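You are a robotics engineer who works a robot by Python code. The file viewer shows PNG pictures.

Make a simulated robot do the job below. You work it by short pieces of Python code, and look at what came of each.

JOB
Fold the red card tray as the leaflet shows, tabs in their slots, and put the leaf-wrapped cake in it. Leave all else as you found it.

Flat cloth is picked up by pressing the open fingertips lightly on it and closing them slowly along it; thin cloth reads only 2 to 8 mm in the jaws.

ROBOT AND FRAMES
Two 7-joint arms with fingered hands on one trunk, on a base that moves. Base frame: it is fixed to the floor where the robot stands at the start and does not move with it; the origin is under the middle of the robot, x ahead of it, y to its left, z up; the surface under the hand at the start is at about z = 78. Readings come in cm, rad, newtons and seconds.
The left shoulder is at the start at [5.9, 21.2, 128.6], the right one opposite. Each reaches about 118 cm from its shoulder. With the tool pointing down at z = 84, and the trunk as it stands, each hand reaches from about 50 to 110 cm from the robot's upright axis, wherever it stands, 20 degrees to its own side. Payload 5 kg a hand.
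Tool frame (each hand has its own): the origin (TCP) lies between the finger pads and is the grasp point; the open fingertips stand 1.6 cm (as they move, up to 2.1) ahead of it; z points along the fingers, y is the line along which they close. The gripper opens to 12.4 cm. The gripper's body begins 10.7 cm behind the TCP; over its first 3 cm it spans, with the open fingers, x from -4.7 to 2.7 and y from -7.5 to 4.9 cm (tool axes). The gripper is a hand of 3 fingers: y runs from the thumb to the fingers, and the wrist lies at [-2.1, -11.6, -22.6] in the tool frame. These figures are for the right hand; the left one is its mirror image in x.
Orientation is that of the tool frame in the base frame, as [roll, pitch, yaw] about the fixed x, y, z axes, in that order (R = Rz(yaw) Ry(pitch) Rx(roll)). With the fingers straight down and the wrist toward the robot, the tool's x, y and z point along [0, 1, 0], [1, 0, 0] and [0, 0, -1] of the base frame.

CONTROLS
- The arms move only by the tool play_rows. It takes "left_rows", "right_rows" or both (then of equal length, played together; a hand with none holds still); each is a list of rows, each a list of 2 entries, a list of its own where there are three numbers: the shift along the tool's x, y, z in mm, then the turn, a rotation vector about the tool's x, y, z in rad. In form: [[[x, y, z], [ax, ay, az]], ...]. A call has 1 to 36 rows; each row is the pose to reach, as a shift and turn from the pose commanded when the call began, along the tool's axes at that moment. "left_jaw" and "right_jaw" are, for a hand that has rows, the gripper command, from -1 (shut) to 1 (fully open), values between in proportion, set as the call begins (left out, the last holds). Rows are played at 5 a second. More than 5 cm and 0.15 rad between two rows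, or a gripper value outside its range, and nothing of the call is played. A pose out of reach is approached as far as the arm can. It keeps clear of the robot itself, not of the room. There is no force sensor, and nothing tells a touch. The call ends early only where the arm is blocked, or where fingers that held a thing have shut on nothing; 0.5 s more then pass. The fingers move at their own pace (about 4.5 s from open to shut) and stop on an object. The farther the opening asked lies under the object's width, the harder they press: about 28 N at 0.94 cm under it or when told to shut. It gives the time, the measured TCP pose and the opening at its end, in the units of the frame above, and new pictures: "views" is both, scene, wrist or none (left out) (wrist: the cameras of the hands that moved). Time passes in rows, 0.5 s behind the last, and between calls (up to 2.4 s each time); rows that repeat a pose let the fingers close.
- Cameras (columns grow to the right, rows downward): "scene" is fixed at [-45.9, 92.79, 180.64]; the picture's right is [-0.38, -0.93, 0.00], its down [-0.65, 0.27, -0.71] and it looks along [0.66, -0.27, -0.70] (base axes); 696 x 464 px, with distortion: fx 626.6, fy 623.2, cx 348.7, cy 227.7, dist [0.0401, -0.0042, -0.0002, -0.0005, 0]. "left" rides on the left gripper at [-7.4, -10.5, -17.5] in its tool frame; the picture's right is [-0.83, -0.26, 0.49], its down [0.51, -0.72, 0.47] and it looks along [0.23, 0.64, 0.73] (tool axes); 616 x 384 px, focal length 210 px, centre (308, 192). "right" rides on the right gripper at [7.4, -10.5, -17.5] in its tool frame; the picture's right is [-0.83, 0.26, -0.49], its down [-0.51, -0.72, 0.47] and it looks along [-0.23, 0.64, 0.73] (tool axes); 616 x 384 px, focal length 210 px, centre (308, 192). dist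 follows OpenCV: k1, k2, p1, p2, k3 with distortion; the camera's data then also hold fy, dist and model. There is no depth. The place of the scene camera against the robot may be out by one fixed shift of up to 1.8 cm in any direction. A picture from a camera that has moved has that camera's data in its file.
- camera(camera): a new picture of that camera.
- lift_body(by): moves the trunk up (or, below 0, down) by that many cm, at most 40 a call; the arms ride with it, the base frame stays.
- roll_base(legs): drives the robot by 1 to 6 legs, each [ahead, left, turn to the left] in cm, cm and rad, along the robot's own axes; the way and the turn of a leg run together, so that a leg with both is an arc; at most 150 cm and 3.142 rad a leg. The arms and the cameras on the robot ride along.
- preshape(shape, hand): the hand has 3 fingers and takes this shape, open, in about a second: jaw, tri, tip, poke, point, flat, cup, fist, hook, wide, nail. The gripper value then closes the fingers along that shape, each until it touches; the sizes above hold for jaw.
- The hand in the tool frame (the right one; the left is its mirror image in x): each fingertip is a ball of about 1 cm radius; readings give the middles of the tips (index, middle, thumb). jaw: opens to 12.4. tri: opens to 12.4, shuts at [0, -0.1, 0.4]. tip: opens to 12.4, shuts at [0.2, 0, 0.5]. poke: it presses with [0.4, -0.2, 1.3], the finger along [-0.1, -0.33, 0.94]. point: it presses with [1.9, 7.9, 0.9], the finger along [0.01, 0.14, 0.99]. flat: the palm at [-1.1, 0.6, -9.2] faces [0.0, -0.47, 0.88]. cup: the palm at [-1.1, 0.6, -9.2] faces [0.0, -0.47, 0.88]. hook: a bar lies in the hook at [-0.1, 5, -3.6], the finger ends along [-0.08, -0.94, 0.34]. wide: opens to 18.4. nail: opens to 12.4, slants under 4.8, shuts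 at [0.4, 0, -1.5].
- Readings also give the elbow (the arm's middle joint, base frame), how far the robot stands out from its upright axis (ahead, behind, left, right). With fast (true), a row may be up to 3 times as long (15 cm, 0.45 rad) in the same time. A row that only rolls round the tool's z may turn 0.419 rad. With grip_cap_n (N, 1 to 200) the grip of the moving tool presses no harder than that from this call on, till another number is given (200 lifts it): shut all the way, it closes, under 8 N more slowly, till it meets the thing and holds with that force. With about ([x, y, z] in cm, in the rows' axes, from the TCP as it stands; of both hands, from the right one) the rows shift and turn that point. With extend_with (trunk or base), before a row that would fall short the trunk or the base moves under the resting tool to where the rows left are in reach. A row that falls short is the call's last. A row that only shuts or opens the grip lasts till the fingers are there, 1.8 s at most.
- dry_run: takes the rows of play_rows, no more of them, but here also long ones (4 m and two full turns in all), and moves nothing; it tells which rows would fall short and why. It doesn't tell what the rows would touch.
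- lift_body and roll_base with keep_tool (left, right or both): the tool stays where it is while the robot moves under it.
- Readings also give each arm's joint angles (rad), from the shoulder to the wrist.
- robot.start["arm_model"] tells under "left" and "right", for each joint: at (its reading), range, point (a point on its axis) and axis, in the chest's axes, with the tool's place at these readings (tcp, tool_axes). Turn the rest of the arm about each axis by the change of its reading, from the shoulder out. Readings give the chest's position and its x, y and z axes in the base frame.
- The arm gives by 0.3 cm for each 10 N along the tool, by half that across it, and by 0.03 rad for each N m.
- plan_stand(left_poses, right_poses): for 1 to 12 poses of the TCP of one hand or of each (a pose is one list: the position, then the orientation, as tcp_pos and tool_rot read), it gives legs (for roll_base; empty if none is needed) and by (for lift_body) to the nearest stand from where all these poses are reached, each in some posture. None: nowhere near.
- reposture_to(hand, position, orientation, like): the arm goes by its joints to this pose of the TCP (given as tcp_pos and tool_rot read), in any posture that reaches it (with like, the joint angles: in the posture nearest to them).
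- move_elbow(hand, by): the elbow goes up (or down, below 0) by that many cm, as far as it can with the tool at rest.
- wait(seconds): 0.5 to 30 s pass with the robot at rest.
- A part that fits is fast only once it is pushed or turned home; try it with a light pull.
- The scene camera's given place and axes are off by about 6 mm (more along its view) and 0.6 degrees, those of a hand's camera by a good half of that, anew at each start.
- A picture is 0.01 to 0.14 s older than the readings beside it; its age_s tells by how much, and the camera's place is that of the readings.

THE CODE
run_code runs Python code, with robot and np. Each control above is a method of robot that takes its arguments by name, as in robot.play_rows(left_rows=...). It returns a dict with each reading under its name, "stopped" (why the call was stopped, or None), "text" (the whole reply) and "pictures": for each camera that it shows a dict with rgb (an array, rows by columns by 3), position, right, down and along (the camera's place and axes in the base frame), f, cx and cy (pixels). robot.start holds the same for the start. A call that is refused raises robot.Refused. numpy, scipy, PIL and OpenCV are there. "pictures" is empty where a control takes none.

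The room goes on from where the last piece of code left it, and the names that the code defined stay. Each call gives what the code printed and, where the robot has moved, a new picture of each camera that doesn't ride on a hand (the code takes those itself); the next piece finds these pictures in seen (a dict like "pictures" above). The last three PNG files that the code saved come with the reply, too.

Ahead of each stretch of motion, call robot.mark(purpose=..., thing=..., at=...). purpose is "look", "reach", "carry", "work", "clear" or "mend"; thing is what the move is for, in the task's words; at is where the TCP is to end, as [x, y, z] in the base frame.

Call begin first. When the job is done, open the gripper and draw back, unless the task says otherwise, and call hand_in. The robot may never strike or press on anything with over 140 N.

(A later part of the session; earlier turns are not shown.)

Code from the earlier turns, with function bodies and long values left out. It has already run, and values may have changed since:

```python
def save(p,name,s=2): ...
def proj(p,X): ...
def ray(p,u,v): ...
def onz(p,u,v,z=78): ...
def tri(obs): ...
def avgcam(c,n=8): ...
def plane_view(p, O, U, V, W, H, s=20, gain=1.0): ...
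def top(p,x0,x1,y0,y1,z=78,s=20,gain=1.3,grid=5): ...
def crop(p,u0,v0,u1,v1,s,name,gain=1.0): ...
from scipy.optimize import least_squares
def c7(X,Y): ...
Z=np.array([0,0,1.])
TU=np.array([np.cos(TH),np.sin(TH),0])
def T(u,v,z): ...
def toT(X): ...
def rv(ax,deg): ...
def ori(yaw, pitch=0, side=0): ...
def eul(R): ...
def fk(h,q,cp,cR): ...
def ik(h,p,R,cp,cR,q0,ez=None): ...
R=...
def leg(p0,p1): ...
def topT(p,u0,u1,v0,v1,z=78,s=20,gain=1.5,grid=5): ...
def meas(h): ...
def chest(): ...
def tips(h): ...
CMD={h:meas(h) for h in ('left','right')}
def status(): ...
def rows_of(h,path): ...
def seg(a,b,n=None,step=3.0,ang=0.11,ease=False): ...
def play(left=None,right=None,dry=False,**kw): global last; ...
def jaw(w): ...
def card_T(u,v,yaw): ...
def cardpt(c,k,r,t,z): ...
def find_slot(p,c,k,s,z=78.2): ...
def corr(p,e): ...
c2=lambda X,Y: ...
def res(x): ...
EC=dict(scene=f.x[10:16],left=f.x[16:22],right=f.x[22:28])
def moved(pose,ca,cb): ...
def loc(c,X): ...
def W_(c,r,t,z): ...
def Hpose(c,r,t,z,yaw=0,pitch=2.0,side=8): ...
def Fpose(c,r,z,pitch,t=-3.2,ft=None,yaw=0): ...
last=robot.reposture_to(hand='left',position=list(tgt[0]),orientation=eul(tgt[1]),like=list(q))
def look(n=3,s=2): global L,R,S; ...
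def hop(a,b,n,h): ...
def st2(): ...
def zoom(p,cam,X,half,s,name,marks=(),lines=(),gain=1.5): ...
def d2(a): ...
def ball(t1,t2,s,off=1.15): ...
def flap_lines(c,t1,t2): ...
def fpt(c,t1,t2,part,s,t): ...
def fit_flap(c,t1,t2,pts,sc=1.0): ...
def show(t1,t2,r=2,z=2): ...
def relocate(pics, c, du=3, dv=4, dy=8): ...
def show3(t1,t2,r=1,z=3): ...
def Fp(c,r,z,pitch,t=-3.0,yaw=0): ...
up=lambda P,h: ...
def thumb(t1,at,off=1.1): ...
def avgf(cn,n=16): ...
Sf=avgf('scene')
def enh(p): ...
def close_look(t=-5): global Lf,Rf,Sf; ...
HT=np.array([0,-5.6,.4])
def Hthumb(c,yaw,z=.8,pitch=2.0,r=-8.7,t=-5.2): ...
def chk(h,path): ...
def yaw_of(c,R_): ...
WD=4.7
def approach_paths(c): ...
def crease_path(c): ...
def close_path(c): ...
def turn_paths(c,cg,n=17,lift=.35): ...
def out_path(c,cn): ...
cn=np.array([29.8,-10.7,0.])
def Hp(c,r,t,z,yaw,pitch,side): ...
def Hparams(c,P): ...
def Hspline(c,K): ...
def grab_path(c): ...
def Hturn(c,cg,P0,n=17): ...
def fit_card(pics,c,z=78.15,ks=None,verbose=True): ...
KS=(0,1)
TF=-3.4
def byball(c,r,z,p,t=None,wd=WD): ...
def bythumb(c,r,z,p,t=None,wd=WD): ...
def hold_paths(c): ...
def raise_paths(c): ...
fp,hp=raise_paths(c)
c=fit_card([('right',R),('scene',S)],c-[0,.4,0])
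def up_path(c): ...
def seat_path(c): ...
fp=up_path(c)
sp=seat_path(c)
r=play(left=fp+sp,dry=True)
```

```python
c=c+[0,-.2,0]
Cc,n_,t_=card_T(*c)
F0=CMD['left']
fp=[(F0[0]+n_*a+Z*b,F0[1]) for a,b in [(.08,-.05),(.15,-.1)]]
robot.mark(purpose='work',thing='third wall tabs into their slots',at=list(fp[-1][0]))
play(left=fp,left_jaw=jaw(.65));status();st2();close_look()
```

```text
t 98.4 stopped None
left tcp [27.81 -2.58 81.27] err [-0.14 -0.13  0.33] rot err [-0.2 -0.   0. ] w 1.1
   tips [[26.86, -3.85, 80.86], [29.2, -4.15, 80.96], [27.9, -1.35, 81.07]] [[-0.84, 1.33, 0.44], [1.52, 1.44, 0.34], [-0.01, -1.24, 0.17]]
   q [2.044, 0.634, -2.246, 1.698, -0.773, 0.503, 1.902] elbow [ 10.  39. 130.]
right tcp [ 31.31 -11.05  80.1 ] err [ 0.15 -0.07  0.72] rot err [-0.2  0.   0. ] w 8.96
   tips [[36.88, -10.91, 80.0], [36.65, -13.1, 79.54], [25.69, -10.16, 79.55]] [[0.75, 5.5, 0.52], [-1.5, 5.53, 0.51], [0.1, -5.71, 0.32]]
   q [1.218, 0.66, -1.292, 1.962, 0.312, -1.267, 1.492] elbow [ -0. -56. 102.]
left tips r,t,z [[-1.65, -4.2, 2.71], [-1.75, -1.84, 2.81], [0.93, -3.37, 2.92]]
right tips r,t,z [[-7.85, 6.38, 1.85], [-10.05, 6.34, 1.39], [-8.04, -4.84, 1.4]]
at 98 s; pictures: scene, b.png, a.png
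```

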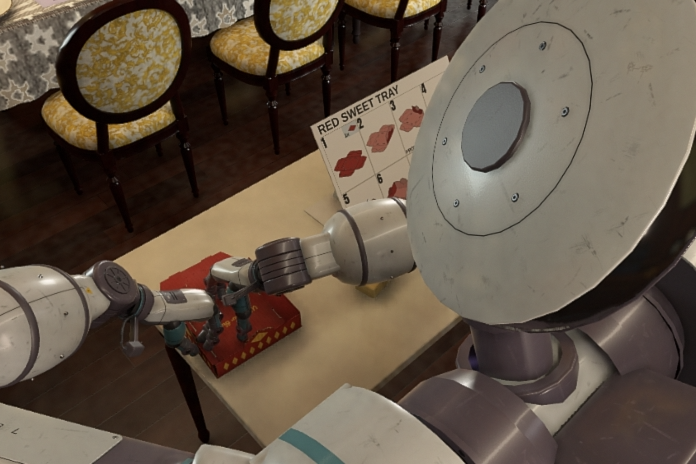

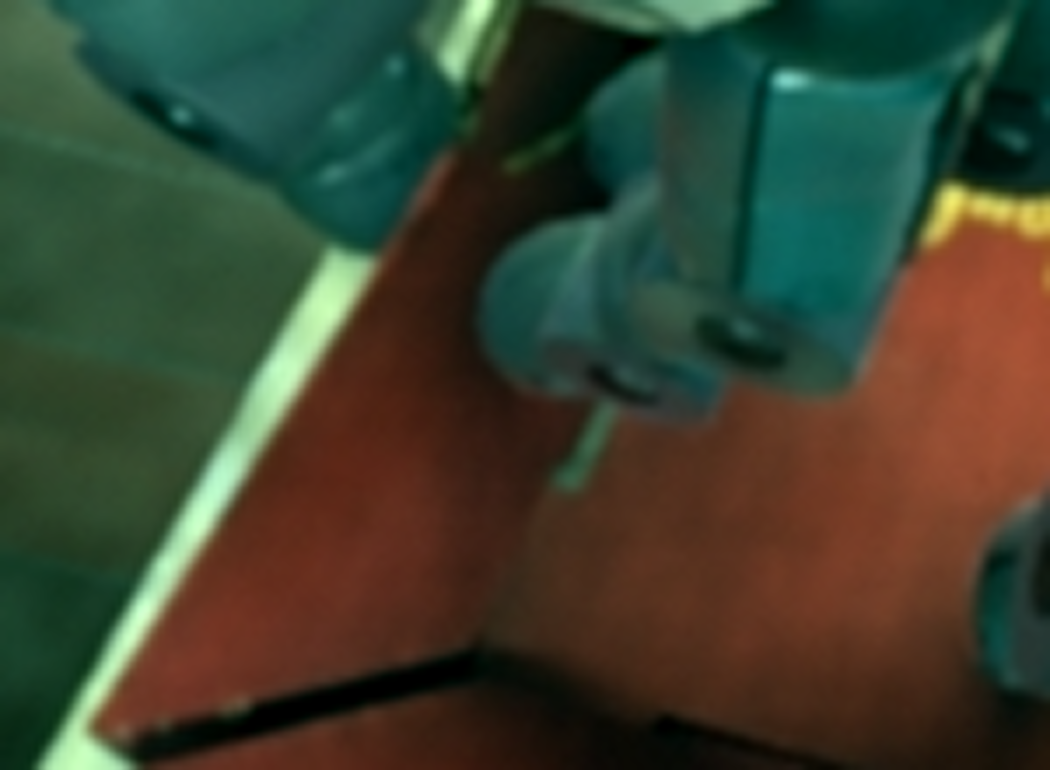

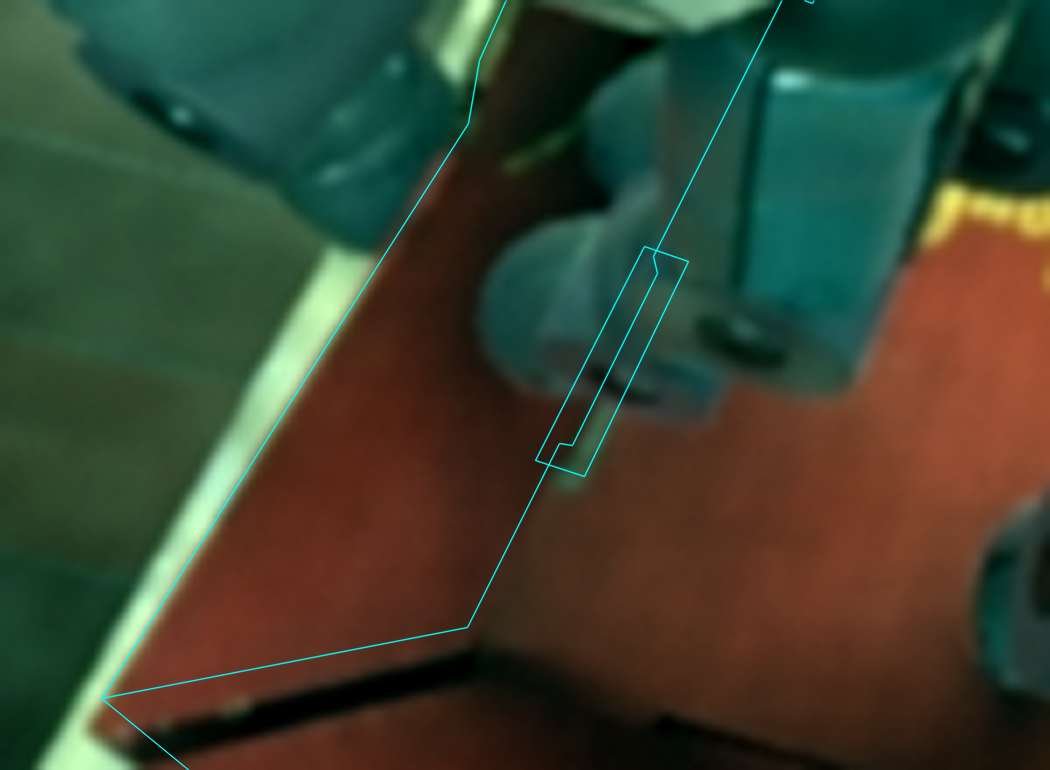

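```python
c=c+[-.12,0,.4]
fo=out_path(c,cn)
r=play(left=fo,dry=True);assert 'every row' in r['text']
robot.mark(purpose='clear',thing='red card tray, third wall',at=list(fo[-1][0]))
play(left=fo,left_jaw=jaw(2.6));status();look()
KS=(0,);fit_card([('right',R),('scene',S)],c)
def tray_lines(c,ks): return sum([flap_lines(c+[0,0,90*(k-1)],90,244) for k in ks],[])
zoom(S,'scene',W_(c,-8,0,1),(80,60),7,'c.png',gain=1.8)
zoom(enh(R),'right',W_(c,-5,-2,1),(160,120),4,'b.png',gain=1)
zoom(enh(R),'right',W_(c,-5,-2,1),(160,120),4,'a.png',lines=tray_lines(c,(1,2,3)),gain=1);
```

```text
t 102.4 stopped None
left tcp [26.4  12.89 74.4 ] err [-0.    0.06 -0.09] rot err [ 0.3  0.  -0. ] w 2.61
   tips [[25.56, 11.87, 76.36], [27.91, 11.85, 76.47], [26.4, 13.19, 72.03]] [[-0.84, 2.15, 0.51], [1.51, 2.26, 0.5], [0.0, -2.37, 0.3]]
   q [1.131, 0.682, -1.475, 0.813, 0.215, 1.714, 0.805] elbow [ -3.  40. 100.]
right tcp [ 31.2  -10.98  80.05] err [ 0.04 -0.01  0.67] rot err [0.2 0.2 0.1] w 9.06
   tips [[36.78, -10.85, 79.91], [36.55, -13.04, 79.45], [25.7, -10.25, 79.35]] [[0.75, 5.5, 0.52], [-1.5, 5.53, 0.51], [-0.07, -5.58, 0.48]]
   q [1.22, 0.66, -1.29, 1.962, 0.316, -1.269, 1.491] elbow [ -1. -56. 102.]
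too few slots [(('right', 0, 1), array([-5.83,  7.52,  0.  ])), (('scene', 0, 1), array([-5.69,  7.64,  0.  ]))]
at 102 s; pictures: scene, c.png, b.png, a.png
```

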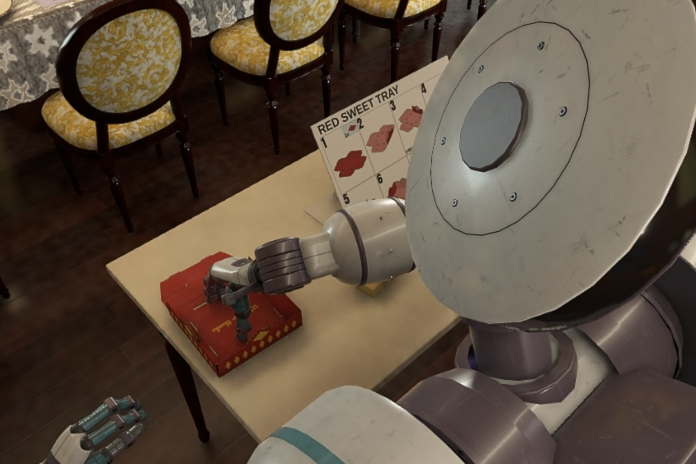

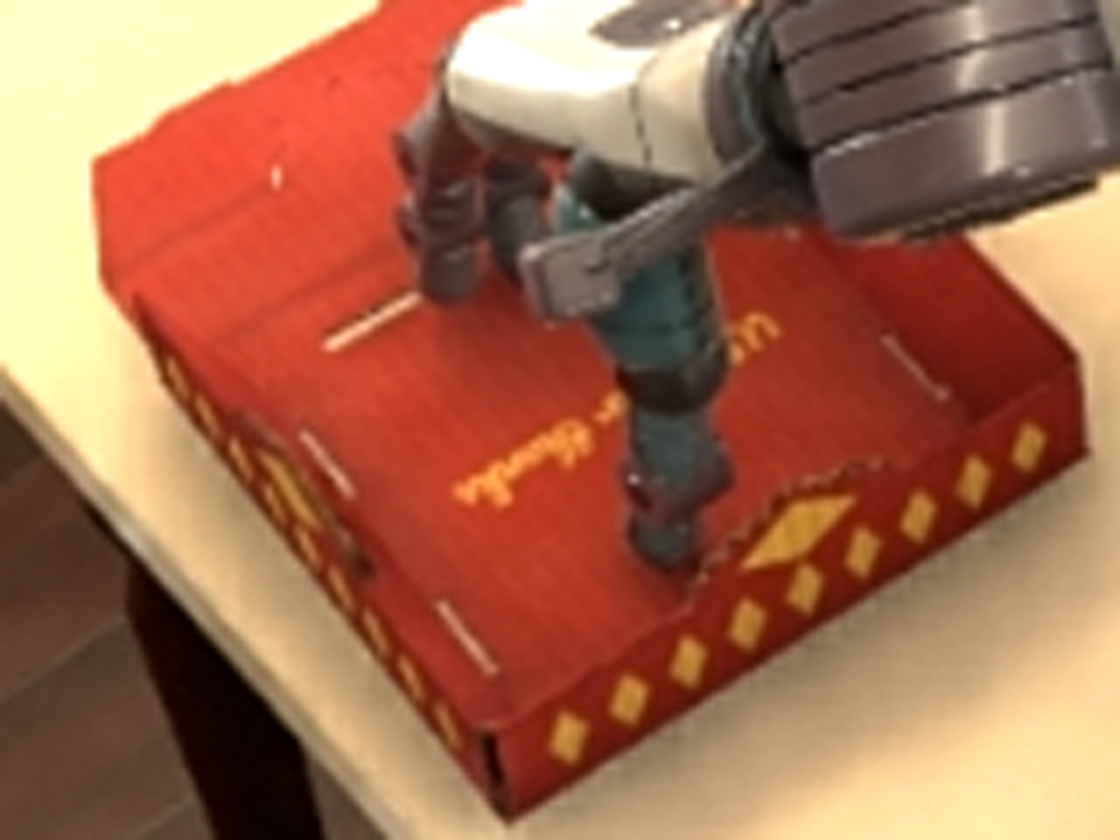

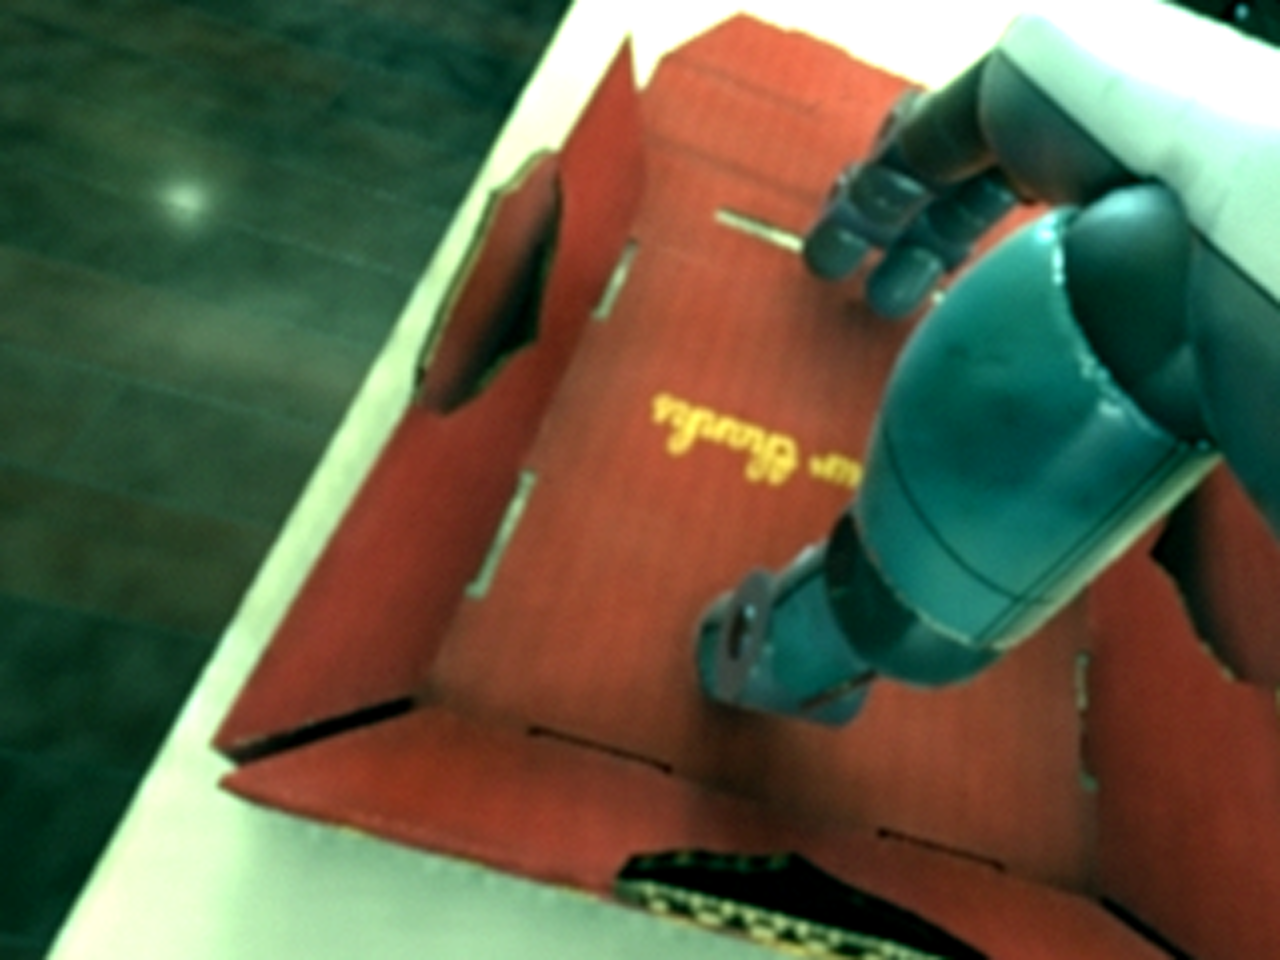

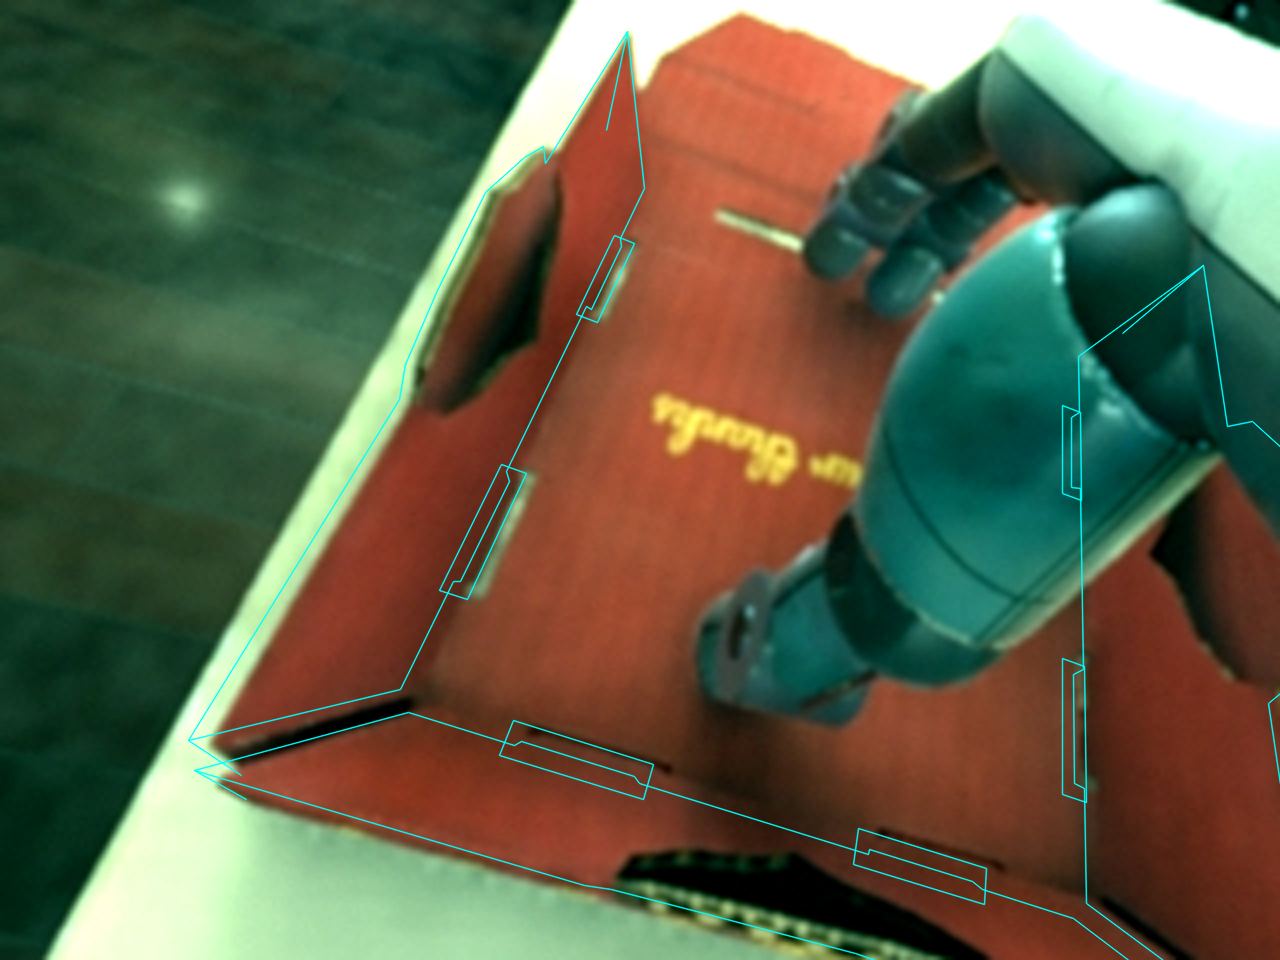

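```python
c=np.array([30.35,-12.2,-3.3])
cg=np.array([29.8,-10.6,95.])
hp=grab_path(c);hp2=Hturn(c,cg,hp[-1]);print(chk('right',hp+hp2))
r=play(right=hp+hp2,dry=True);print(r['text']);assert 'every row' in r['text']
robot.mark(purpose='reach',thing='red card tray, near wall',at=list(hp[-1][0]))
play(right=hp+[hp[-1]],right_jaw=jaw(.95));status();st2()
assert not last['stopped'] and .6<last['right_gripper_width']<1.8 and loc(c,tips('right')[0])[2]<3.6
robot.mark(purpose='carry',thing='red card tray, quarter turn',at=list(hp2[-1][0]))
play(right=hp2);status();look()
KS=(1,)
c=relocate([('scene',S)],cg-[0,0,95],3,3,14)
zoom(S,'scene',W_(c,-6,0,1),(100,75),6,'c.png',lines=tray_lines(c,(0,2,3))+flap_lines(c,0,0),gain=1.8);
```

```text
(np.float64(2.32), 0.124)
every row is in reach
right fingertips at the last pose, as now bent (base frame): [[30.1, 80.0, 81.5], [32.2, 81.0, 81.5], [35.7, 70.4, 81.4]]
t 105.6 stopped None
left tcp [26.4  12.89 74.4 ] err [-0.    0.06 -0.09] rot err [ 0.3  0.  -0. ] w 2.61
   tips [[25.56, 11.87, 76.36], [27.91, 11.85, 76.47], [26.4, 13.19, 72.03]] [[-0.84, 2.15, 0.51], [1.51, 2.26, 0.5], [0.0, -2.37, 0.3]]
   q [1.129, 0.681, -1.477, 0.812, 0.215, 1.716, 0.805] elbow [ -3.  40. 100.]
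right tcp [21.85 -7.47 82.02] err [0.1  0.03 0.72] rot err [0.2 0.3 0.2] w 0.91
   tips [[23.21, -6.72, 81.61], [23.27, -9.17, 81.51], [20.21, -7.34, 81.61]] [[0.83, 1.3, 0.43], [-1.61, 1.51, 0.52], [0.02, -1.65, 0.39]]
   q [1.269, 0.565, -1.407, 2.119, 0.295, -1.62, 1.475] elbow [  2. -53. 102.]
left tips r,t,z [[14.25, -6.17, -1.79], [14.37, -3.82, -1.68], [15.62, -5.41, -6.12]]
right tips r,t,z [[-4.44, -7.45, 3.46], [-6.88, -7.24, 3.36], [-5.24, -10.4, 3.46]]
t 109.4 stopped None
left tcp [26.42 12.9  74.38] err [ 0.02  0.07 -0.11] rot err [ 0.3  0.  -0. ] w 2.61
   tips [[25.58, 11.88, 76.34], [27.93, 11.86, 76.45], [26.42, 13.2, 72.01]] [[-0.84, 2.15, 0.51], [1.51, 2.26, 0.5], [0.0, -2.37, 0.3]]
   q [1.131, 0.682, -1.477, 0.813, 0.215, 1.714, 0.805] elbow [ -3.  40. 100.]
right tcp [ 26.4  -19.69  81.98] err [0.01 0.09 0.68] rot err [-0.1  0.3  0.1] w 1.02
   tips [[25.37, -18.4, 81.63], [27.87, -18.04, 81.48], [26.52, -21.33, 81.56]] [[0.92, 1.37, 0.38], [-1.61, 1.51, 0.52], [0.02, -1.65, 0.39]]
   q [1.623, 0.848, -1.628, 1.742, 1.859, -0.86, -1.007] elbow [  2. -63. 117.]
card [ 31.04 -11.42 -13.91] [('s', 1, 1), ('s', 1, -1)] res 0.06
at 109 s; pictures: scene, a.png, b.png, c.png
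```

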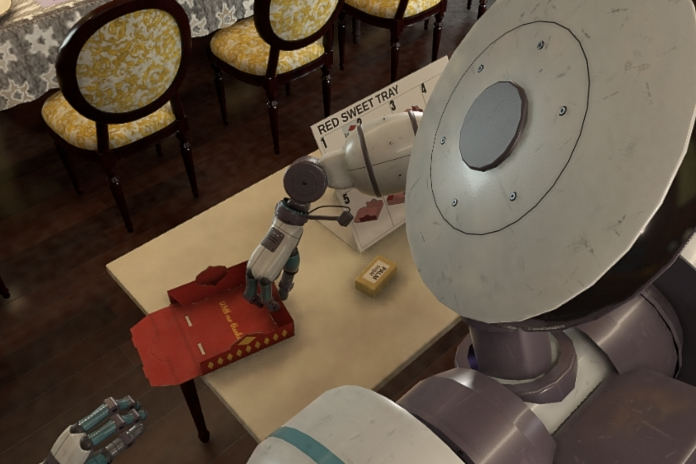

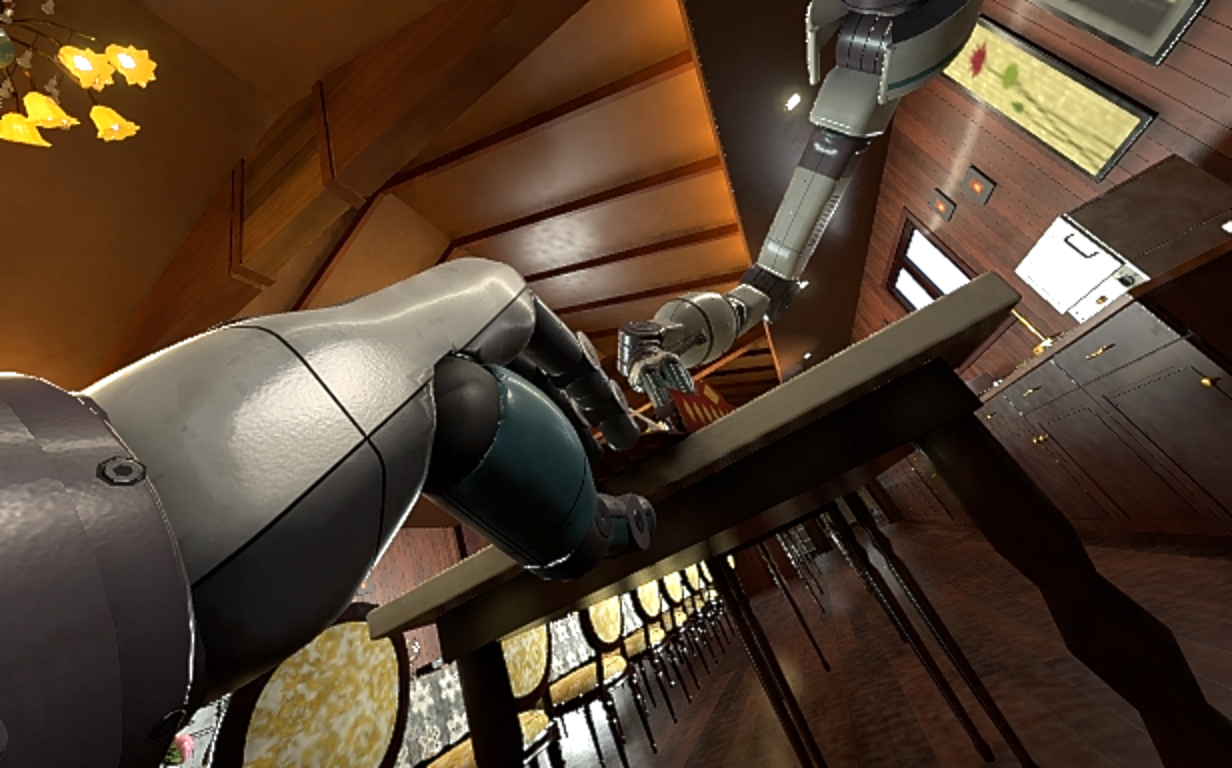

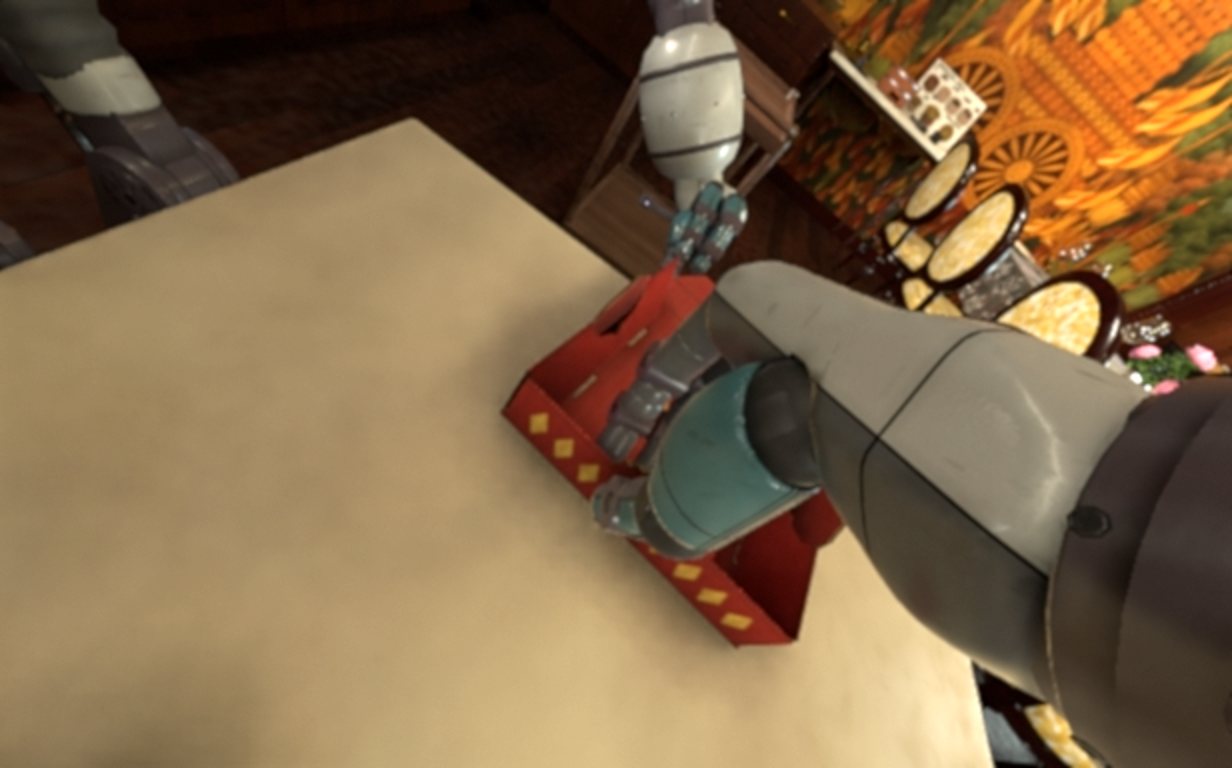

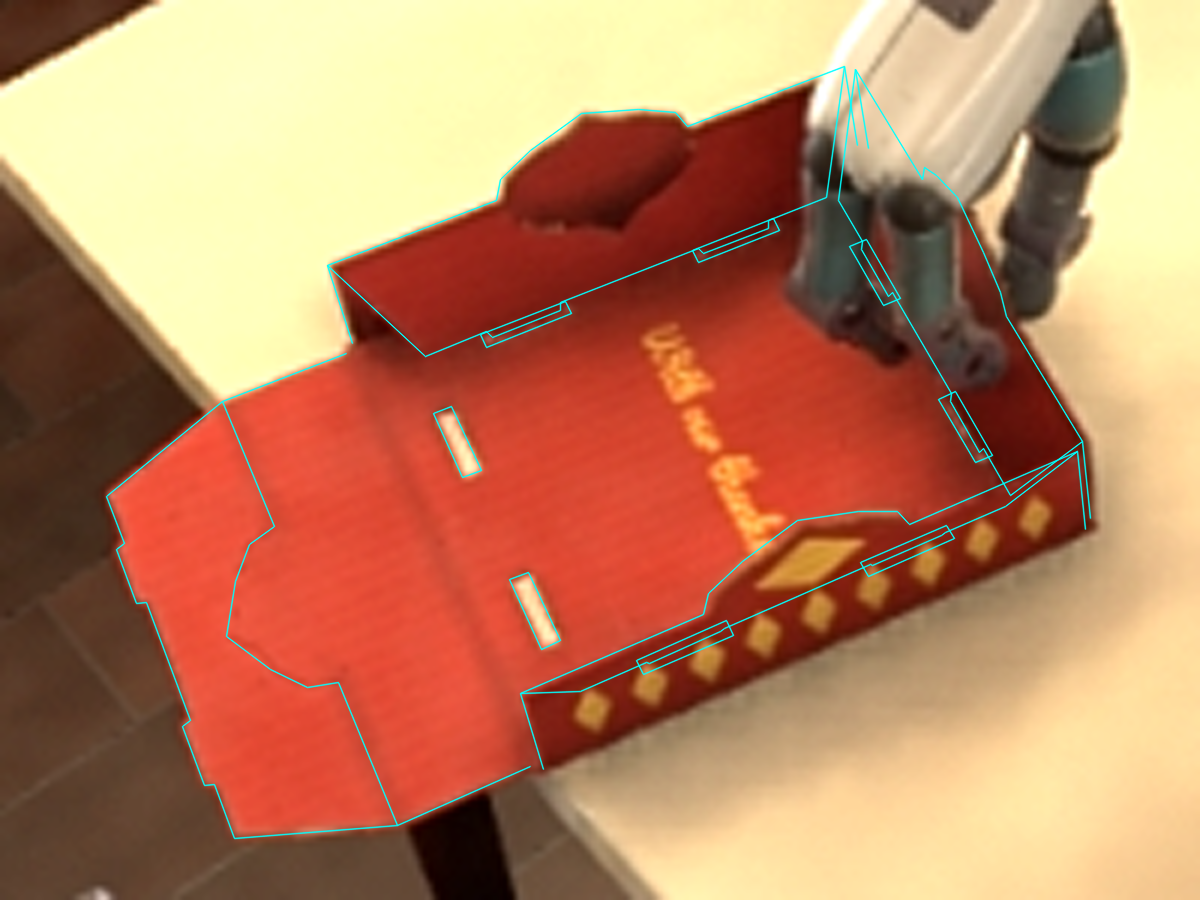

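```python
CMD['right']=up(CMD['right'],.68)
cg=np.array([30.2,-10.9,-1.])
hp2=Hturn(c,cg,up(CMD['right'],-.3),4)
r=play(right=hp2,dry=True);print(r['text']);assert 'every row' in r['text']
robot.mark(purpose='carry',thing='red card tray, quarter turn',at=list(hp2[-1][0]))
play(right=hp2);status();S=avgcam('scene',4)
c=relocate([('scene',S)],cg,3,3,12);st2()
zoom(S,'scene',W_(c,-6,0,1),(100,75),6,'c.png',lines=tray_lines(c,(0,2,3))+flap_lines(c,0,0),gain=1.8);
```

```text
every row is in reach
right fingertips at the last pose, as now bent (base frame): [[32.8, 76.1, 81.2], [34.7, 77.7, 81.1], [35.4, 74.3, 81.2]]
t 110.5 stopped None
left tcp [26.38 12.91 74.4 ] err [-0.02  0.08 -0.09] rot err [ 0.3 -0.1  0. ] w 2.61
   tips [[25.54, 11.89, 76.36], [27.89, 11.86, 76.47], [26.38, 13.2, 72.03]] [[-0.84, 2.15, 0.51], [1.51, 2.26, 0.5], [0.0, -2.37, 0.3]]
   q [1.129, 0.681, -1.477, 0.812, 0.215, 1.716, 0.805] elbow [ -3.  40. 100.]
right tcp [ 27.65 -20.03  81.74] err [0.12 0.06 0.06] rot err [-0.6 -0.1  0.3] w 1.01
   tips [[26.48, -18.92, 81.31], [28.73, -18.09, 81.27], [28.13, -21.58, 81.44]] [[0.78, 1.4, 0.47], [-1.61, 1.51, 0.52], [0.02, -1.63, 0.26]]
   q [1.614, 0.789, -1.599, 1.632, 1.963, -1.019, -1.278] elbow [  3. -61. 116.]
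card [ 29.24 -10.74   3.81] [('s', 1, 1), ('s', 1, -1)] res 0.03
left tips r,t,z [[13.32, -2.2, -1.79], [13.14, 0.15, -1.68], [14.58, -1.27, -6.12]]
right tips r,t,z [[-17.48, -3.3, 3.16], [-16.8, -1.0, 3.12], [-20.25, -1.84, 3.29]]
at 111 s; pictures: scene, c.png
```

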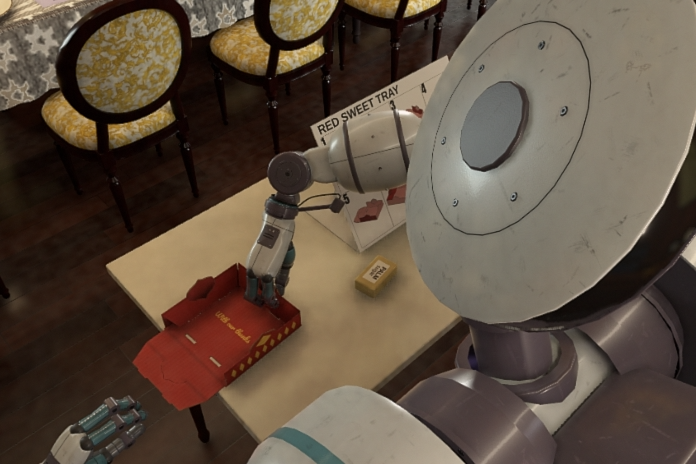

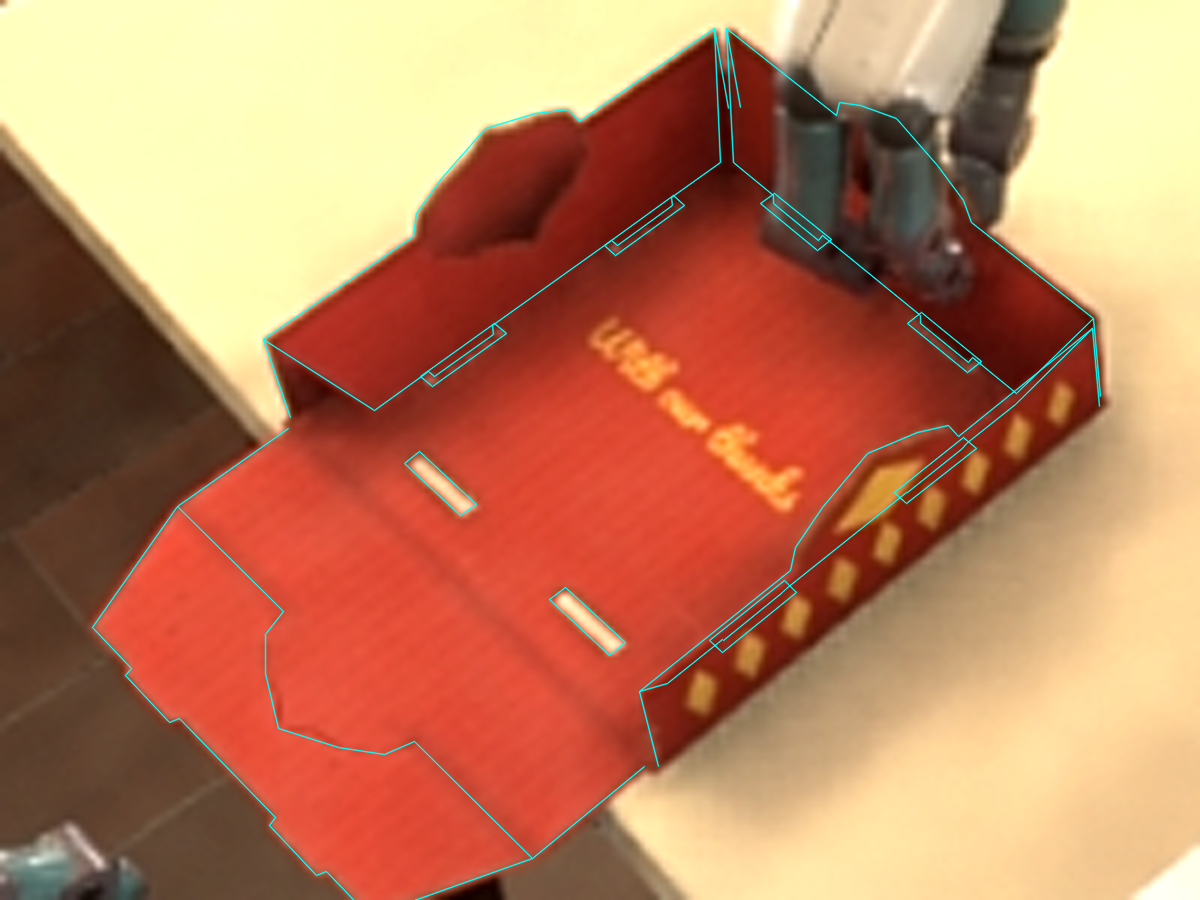

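```python
HT=np.array([0,-5.35,.4])
def hold_paths(c):
    s=Hparams(c,CMD['right']); e=Hparams(c,Hthumb(c,65,.62,r=-8.5,t=-5.6))
    hp=Hspline(c,[(0,*s),(1,s[0],s[1],s[2]+.3,*s[3:]),(4,s[0]+.5,s[1]-.3,8.3,s[3]-5,1,1),(7,-13.5,-3.4,9.4,s[3]-16,1.3,3),(10,-7.5,-3.5,7.4,e[3]+11,1.7,6),(13,e[0]-.3,e[1],3.6,e[3]+1,*e[4:]),(15,e[0],e[1],e[2]+.7,*e[3:]),(17,*e)])
    E=byball(c,8.3,-1.3,78); M=byball(c,10,-1.7,77)
    fp=[CMD['left']]*10+seg(CMD['left'],M,4)+seg(M,E,3)
    return fp,hp
fp,hp=hold_paths(c);print(chk('left',fp),chk('right',hp))
r=play(left=fp+crease_path(c),right=hp,dry=True);print(r['text']);assert 'every row' in r['text']
robot.mark(purpose='reach',thing='red card tray, fourth wall',at=list(fp[-1][0]))
play(left=fp,right=hp,right_jaw=jaw(8.5))
c=fit_card([('right',avgcam('right',2)),('scene',avgcam('scene',2))],c);st2()
assert not last['stopped'] and abs(loc(c,tips('left')[0])[0]-8.5)<.6
fp=crease_path(c)
robot.mark(purpose='work',thing='red card tray, fourth wall',at=list(fp[-1][0]))
play(left=fp);status();look()
c=fit_card([('right',R),('scene',S)],c);st2();show3(10,62,2,2)
zoom(S,'scene',W_(c,-6,0,1),(100,75),6,'c.png',lines=tray_lines(c,(0,2,3))+flap_lines(c,10,62),gain=1.8);
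```

```text
(np.float64(0.96), 0.017) (np.float64(2.3), 0.075)
every row is in reach
left fingertips at the last pose, as now bent (base frame): [[21.9, 97.8, 81.4], [24.1, 98.8, 81.4], [22.2, 99.1, 76.9]]
right fingertips at the last pose, as now bent (base frame): [[26.4, 90.2, 79.0], [28.8, 90.3, 78.7], [27.2, 87.2, 79.0]]
too few slots [(('right', 1, 1), array([-2.26, -3.77,  0.  ])), (('scene', 1, 1), array([-2.22, -3.8 ,  0.  ]))]
left tips r,t,z [[8.74, -4.43, -1.43], [8.94, -1.96, -1.39], [9.89, -3.59, -5.8]]
right tips r,t,z [[1.61, -1.63, 1.59], [0.41, 0.32, 1.31], [-8.5, -5.48, 1.21]]
t 116.3 stopped None
left tcp [24.59  6.21 79.36] err [-0.12  0.07  0.1 ] rot err [0.2 0.3 0.1] w 2.6
   tips [[23.82, 5.2, 81.35], [26.23, 5.26, 81.48], [24.58, 6.41, 76.98]] [[-0.84, 2.15, 0.51], [1.57, 2.29, 0.59], [0.0, -2.37, 0.3]]
   q [1.098, 0.789, -1.438, 1.171, 0.269, 1.452, 0.724] elbow [ -6.  44. 101.]
right tcp [25.64 -5.13 80.  ] err [0.07 0.03 0.65] rot err [-0.1 -0.2  0.1] w 8.28
   tips [[26.79, 0.03, 79.85], [28.9, -0.94, 79.47], [23.73, -9.91, 79.44]] [[0.75, 5.22, 0.45], [-1.6, 5.07, 0.5], [-0.01, -5.16, 0.38]]
   q [1.669, 0.649, -1.772, 1.775, 1.456, -0.579, -0.096] elbow [  8. -56. 117.]
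too few slots [(('right', 1, 1), array([-2.24, -3.77,  0.  ])), (('scene', 1, 1), array([-2.2 , -3.77,  0.  ]))]
left tips r,t,z [[6.76, -4.36, 3.2], [6.67, -1.95, 3.33], [7.92, -3.51, -1.17]]
right tips r,t,z [[1.41, -1.74, 1.7], [0.3, 0.31, 1.32], [-8.3, -5.45, 1.29]]
at 117 s; pictures: scene, b.png, a.png, c.png
```

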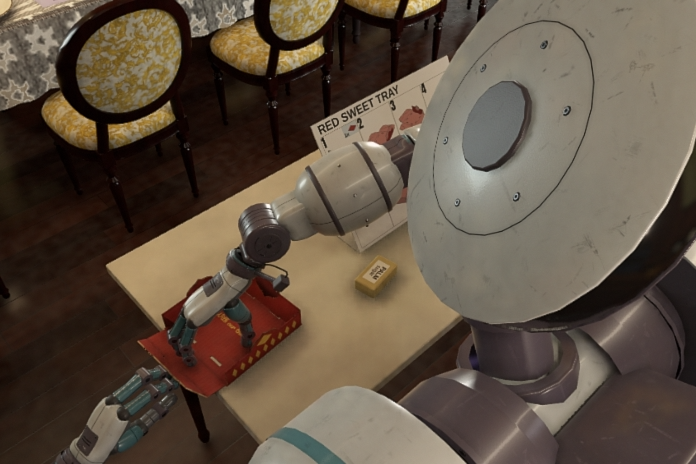

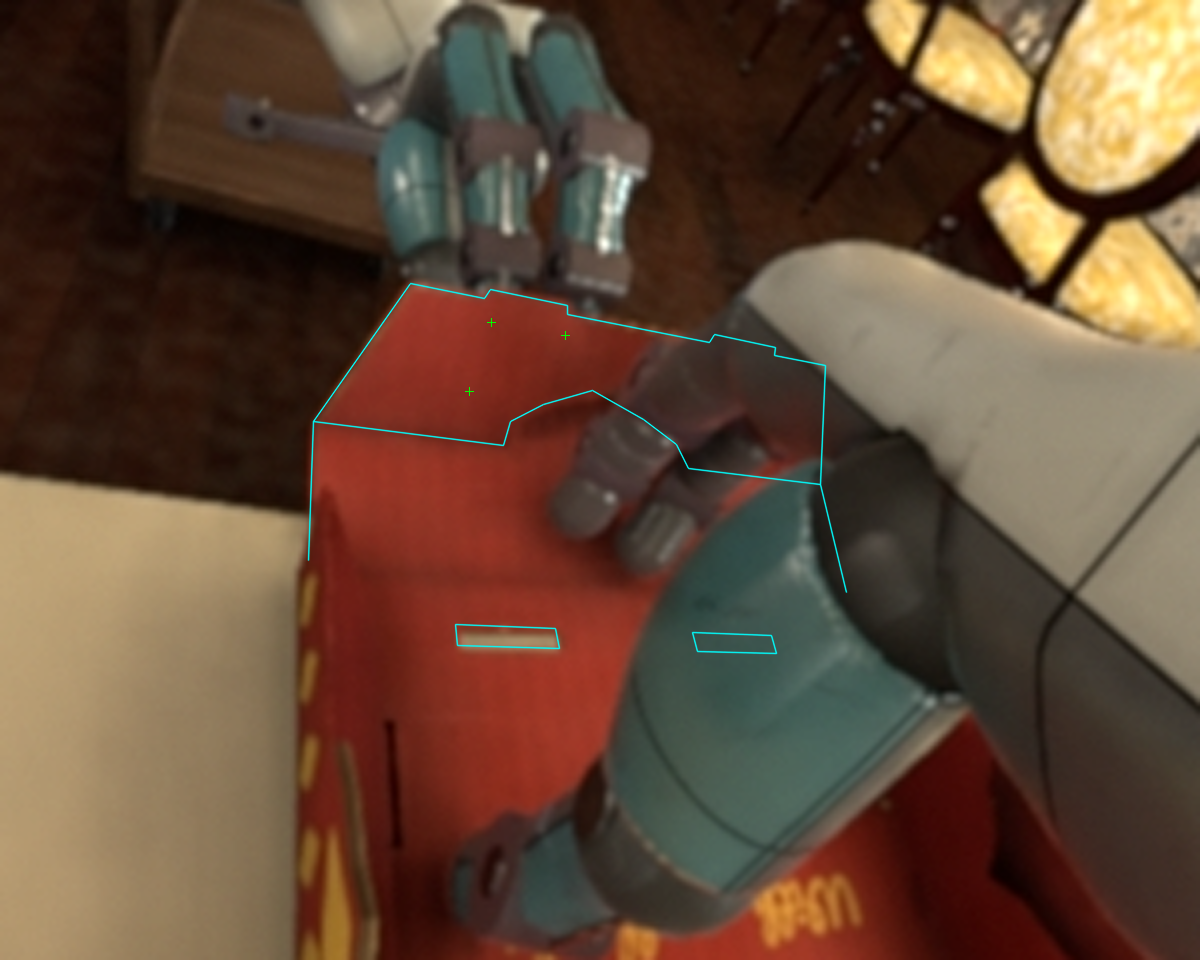

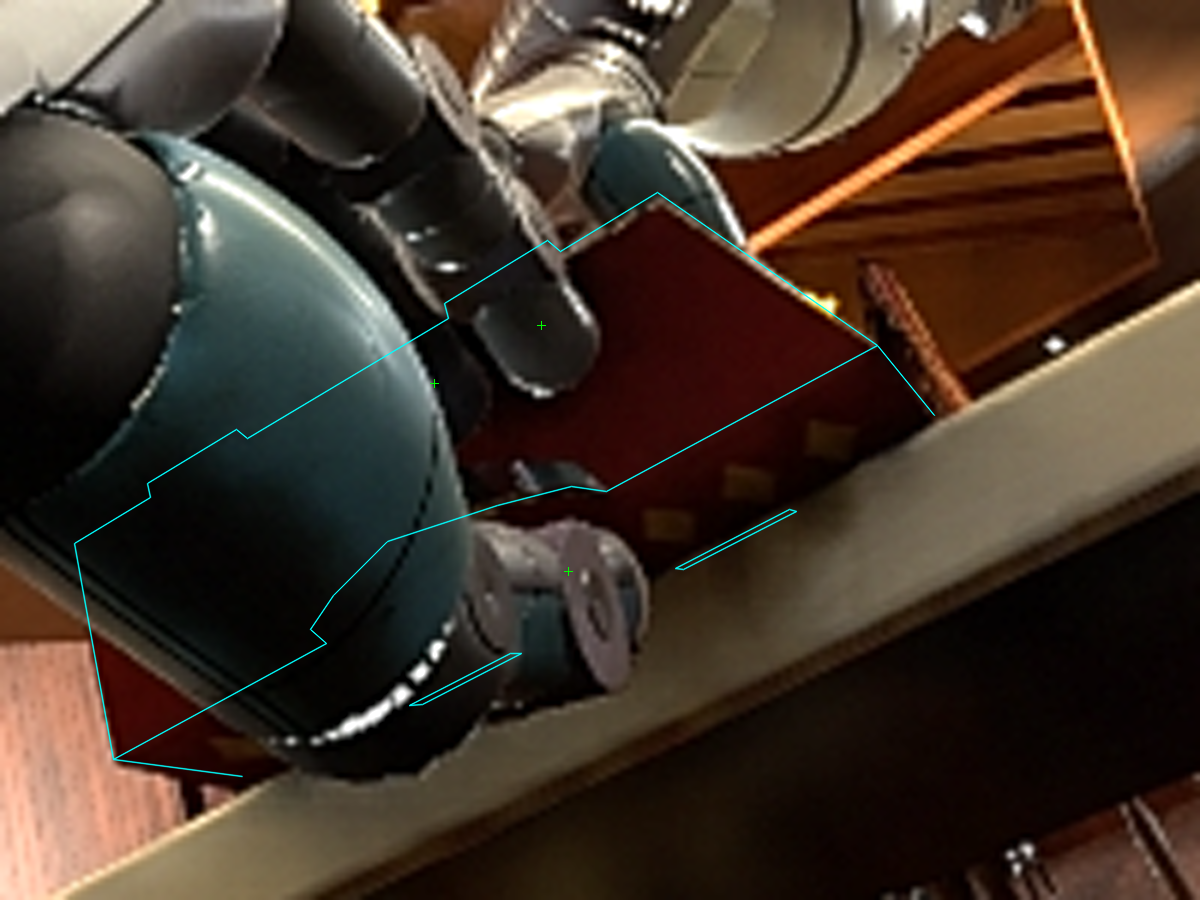

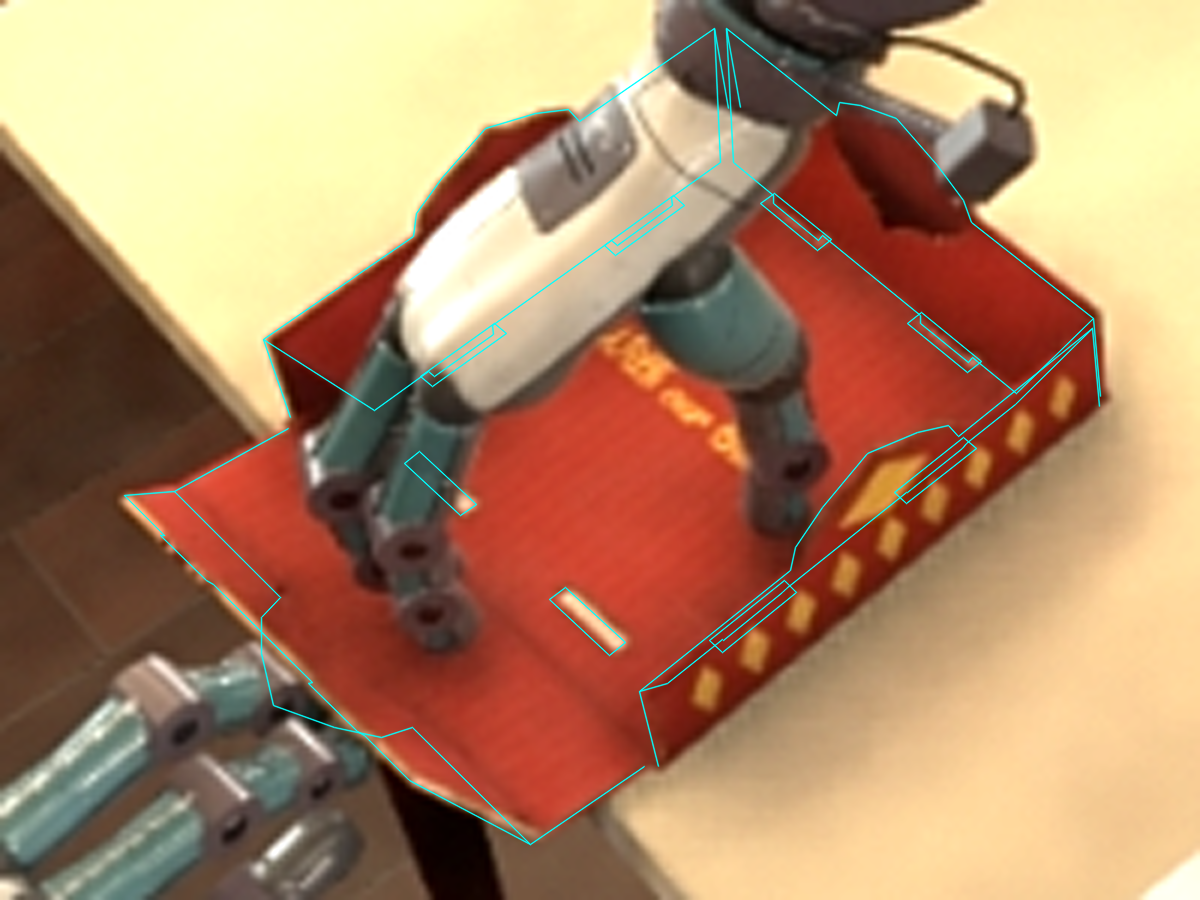

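```python
c=np.array([29.33,-10.87,4.2])
fp,hp=raise_paths(c);print(chk('left',fp),chk('right',hp))
r=play(left=fp+up_path(c)+seat_path(c),right=hp,dry=True);print(r['text']);assert 'every row' in r['text']
robot.mark(purpose='work',thing='red card tray, fourth wall',at=list(fp[-1][0]))
play(left=fp,right=hp);status();look()
c=fit_card([('right',R),('scene',S)],c-[0,.3,0]);st2();show3(40,152)
zoom(S,'scene',W_(c,-6,0,1),(100,75),6,'c.png',lines=tray_lines(c,(0,2,3))+flap_lines(c,40,152),gain=1.8);
```

```text
(np.float64(0.8), 0.122) (np.float64(0.75), 0.141)
every row is in reach
left fingertips at the last pose, as now bent (base frame): [[26.0, 89.0, 80.5], [28.2, 90.0, 80.5], [24.8, 93.5, 80.6]]
right fingertips at the last pose, as now bent (base frame): [[36.6, 88.2, 79.2], [37.6, 86.1, 78.8], [27.3, 83.5, 78.7]]
t 119.2 stopped None
left tcp [24.91  0.79 82.03] err [-0.17  0.14 -0.03] rot err [ 0.1  0.2 -0.1] w 2.51
   tips [[24.15, -0.98, 83.66], [26.62, -0.99, 83.68], [24.87, 1.96, 79.5]] [[-0.89, 2.32, 0.42], [1.57, 2.45, 0.57], [0.05, -2.74, 0.54]]
   q [1.302, 0.925, -1.566, 1.541, 0.08, 0.901, 0.862] elbow [ -5.  49. 109.]
right tcp [29.02 -9.97 79.96] err [0.1  0.06 0.63] rot err [ 0.2  0.3 -0.2] w 8.79
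   tips [[34.22, -8.95, 79.88], [34.39, -11.17, 79.5], [23.37, -9.84, 79.36]] [[0.75, 5.22, 0.45], [-1.5, 5.3, 0.35], [0.24, -5.66, 0.44]]
   q [1.278, 0.7, -1.375, 1.99, 0.375, -1.147, 1.417] elbow [ -0. -58. 104.]
card [ 28.9  -11.48   2.64] [('r', 1, 1), ('r', 1, -1), ('s', 1, 1)] res 0.07
left tips r,t,z [[1.2, -4.26, 5.51], [1.08, -1.79, 5.53], [4.11, -3.41, 1.35]]
right tips r,t,z [[-7.22, 5.43, 1.73], [-9.44, 5.5, 1.35], [-7.61, -5.44, 1.21]]
at 119 s; pictures: scene, b.png, a.png, c.png
```

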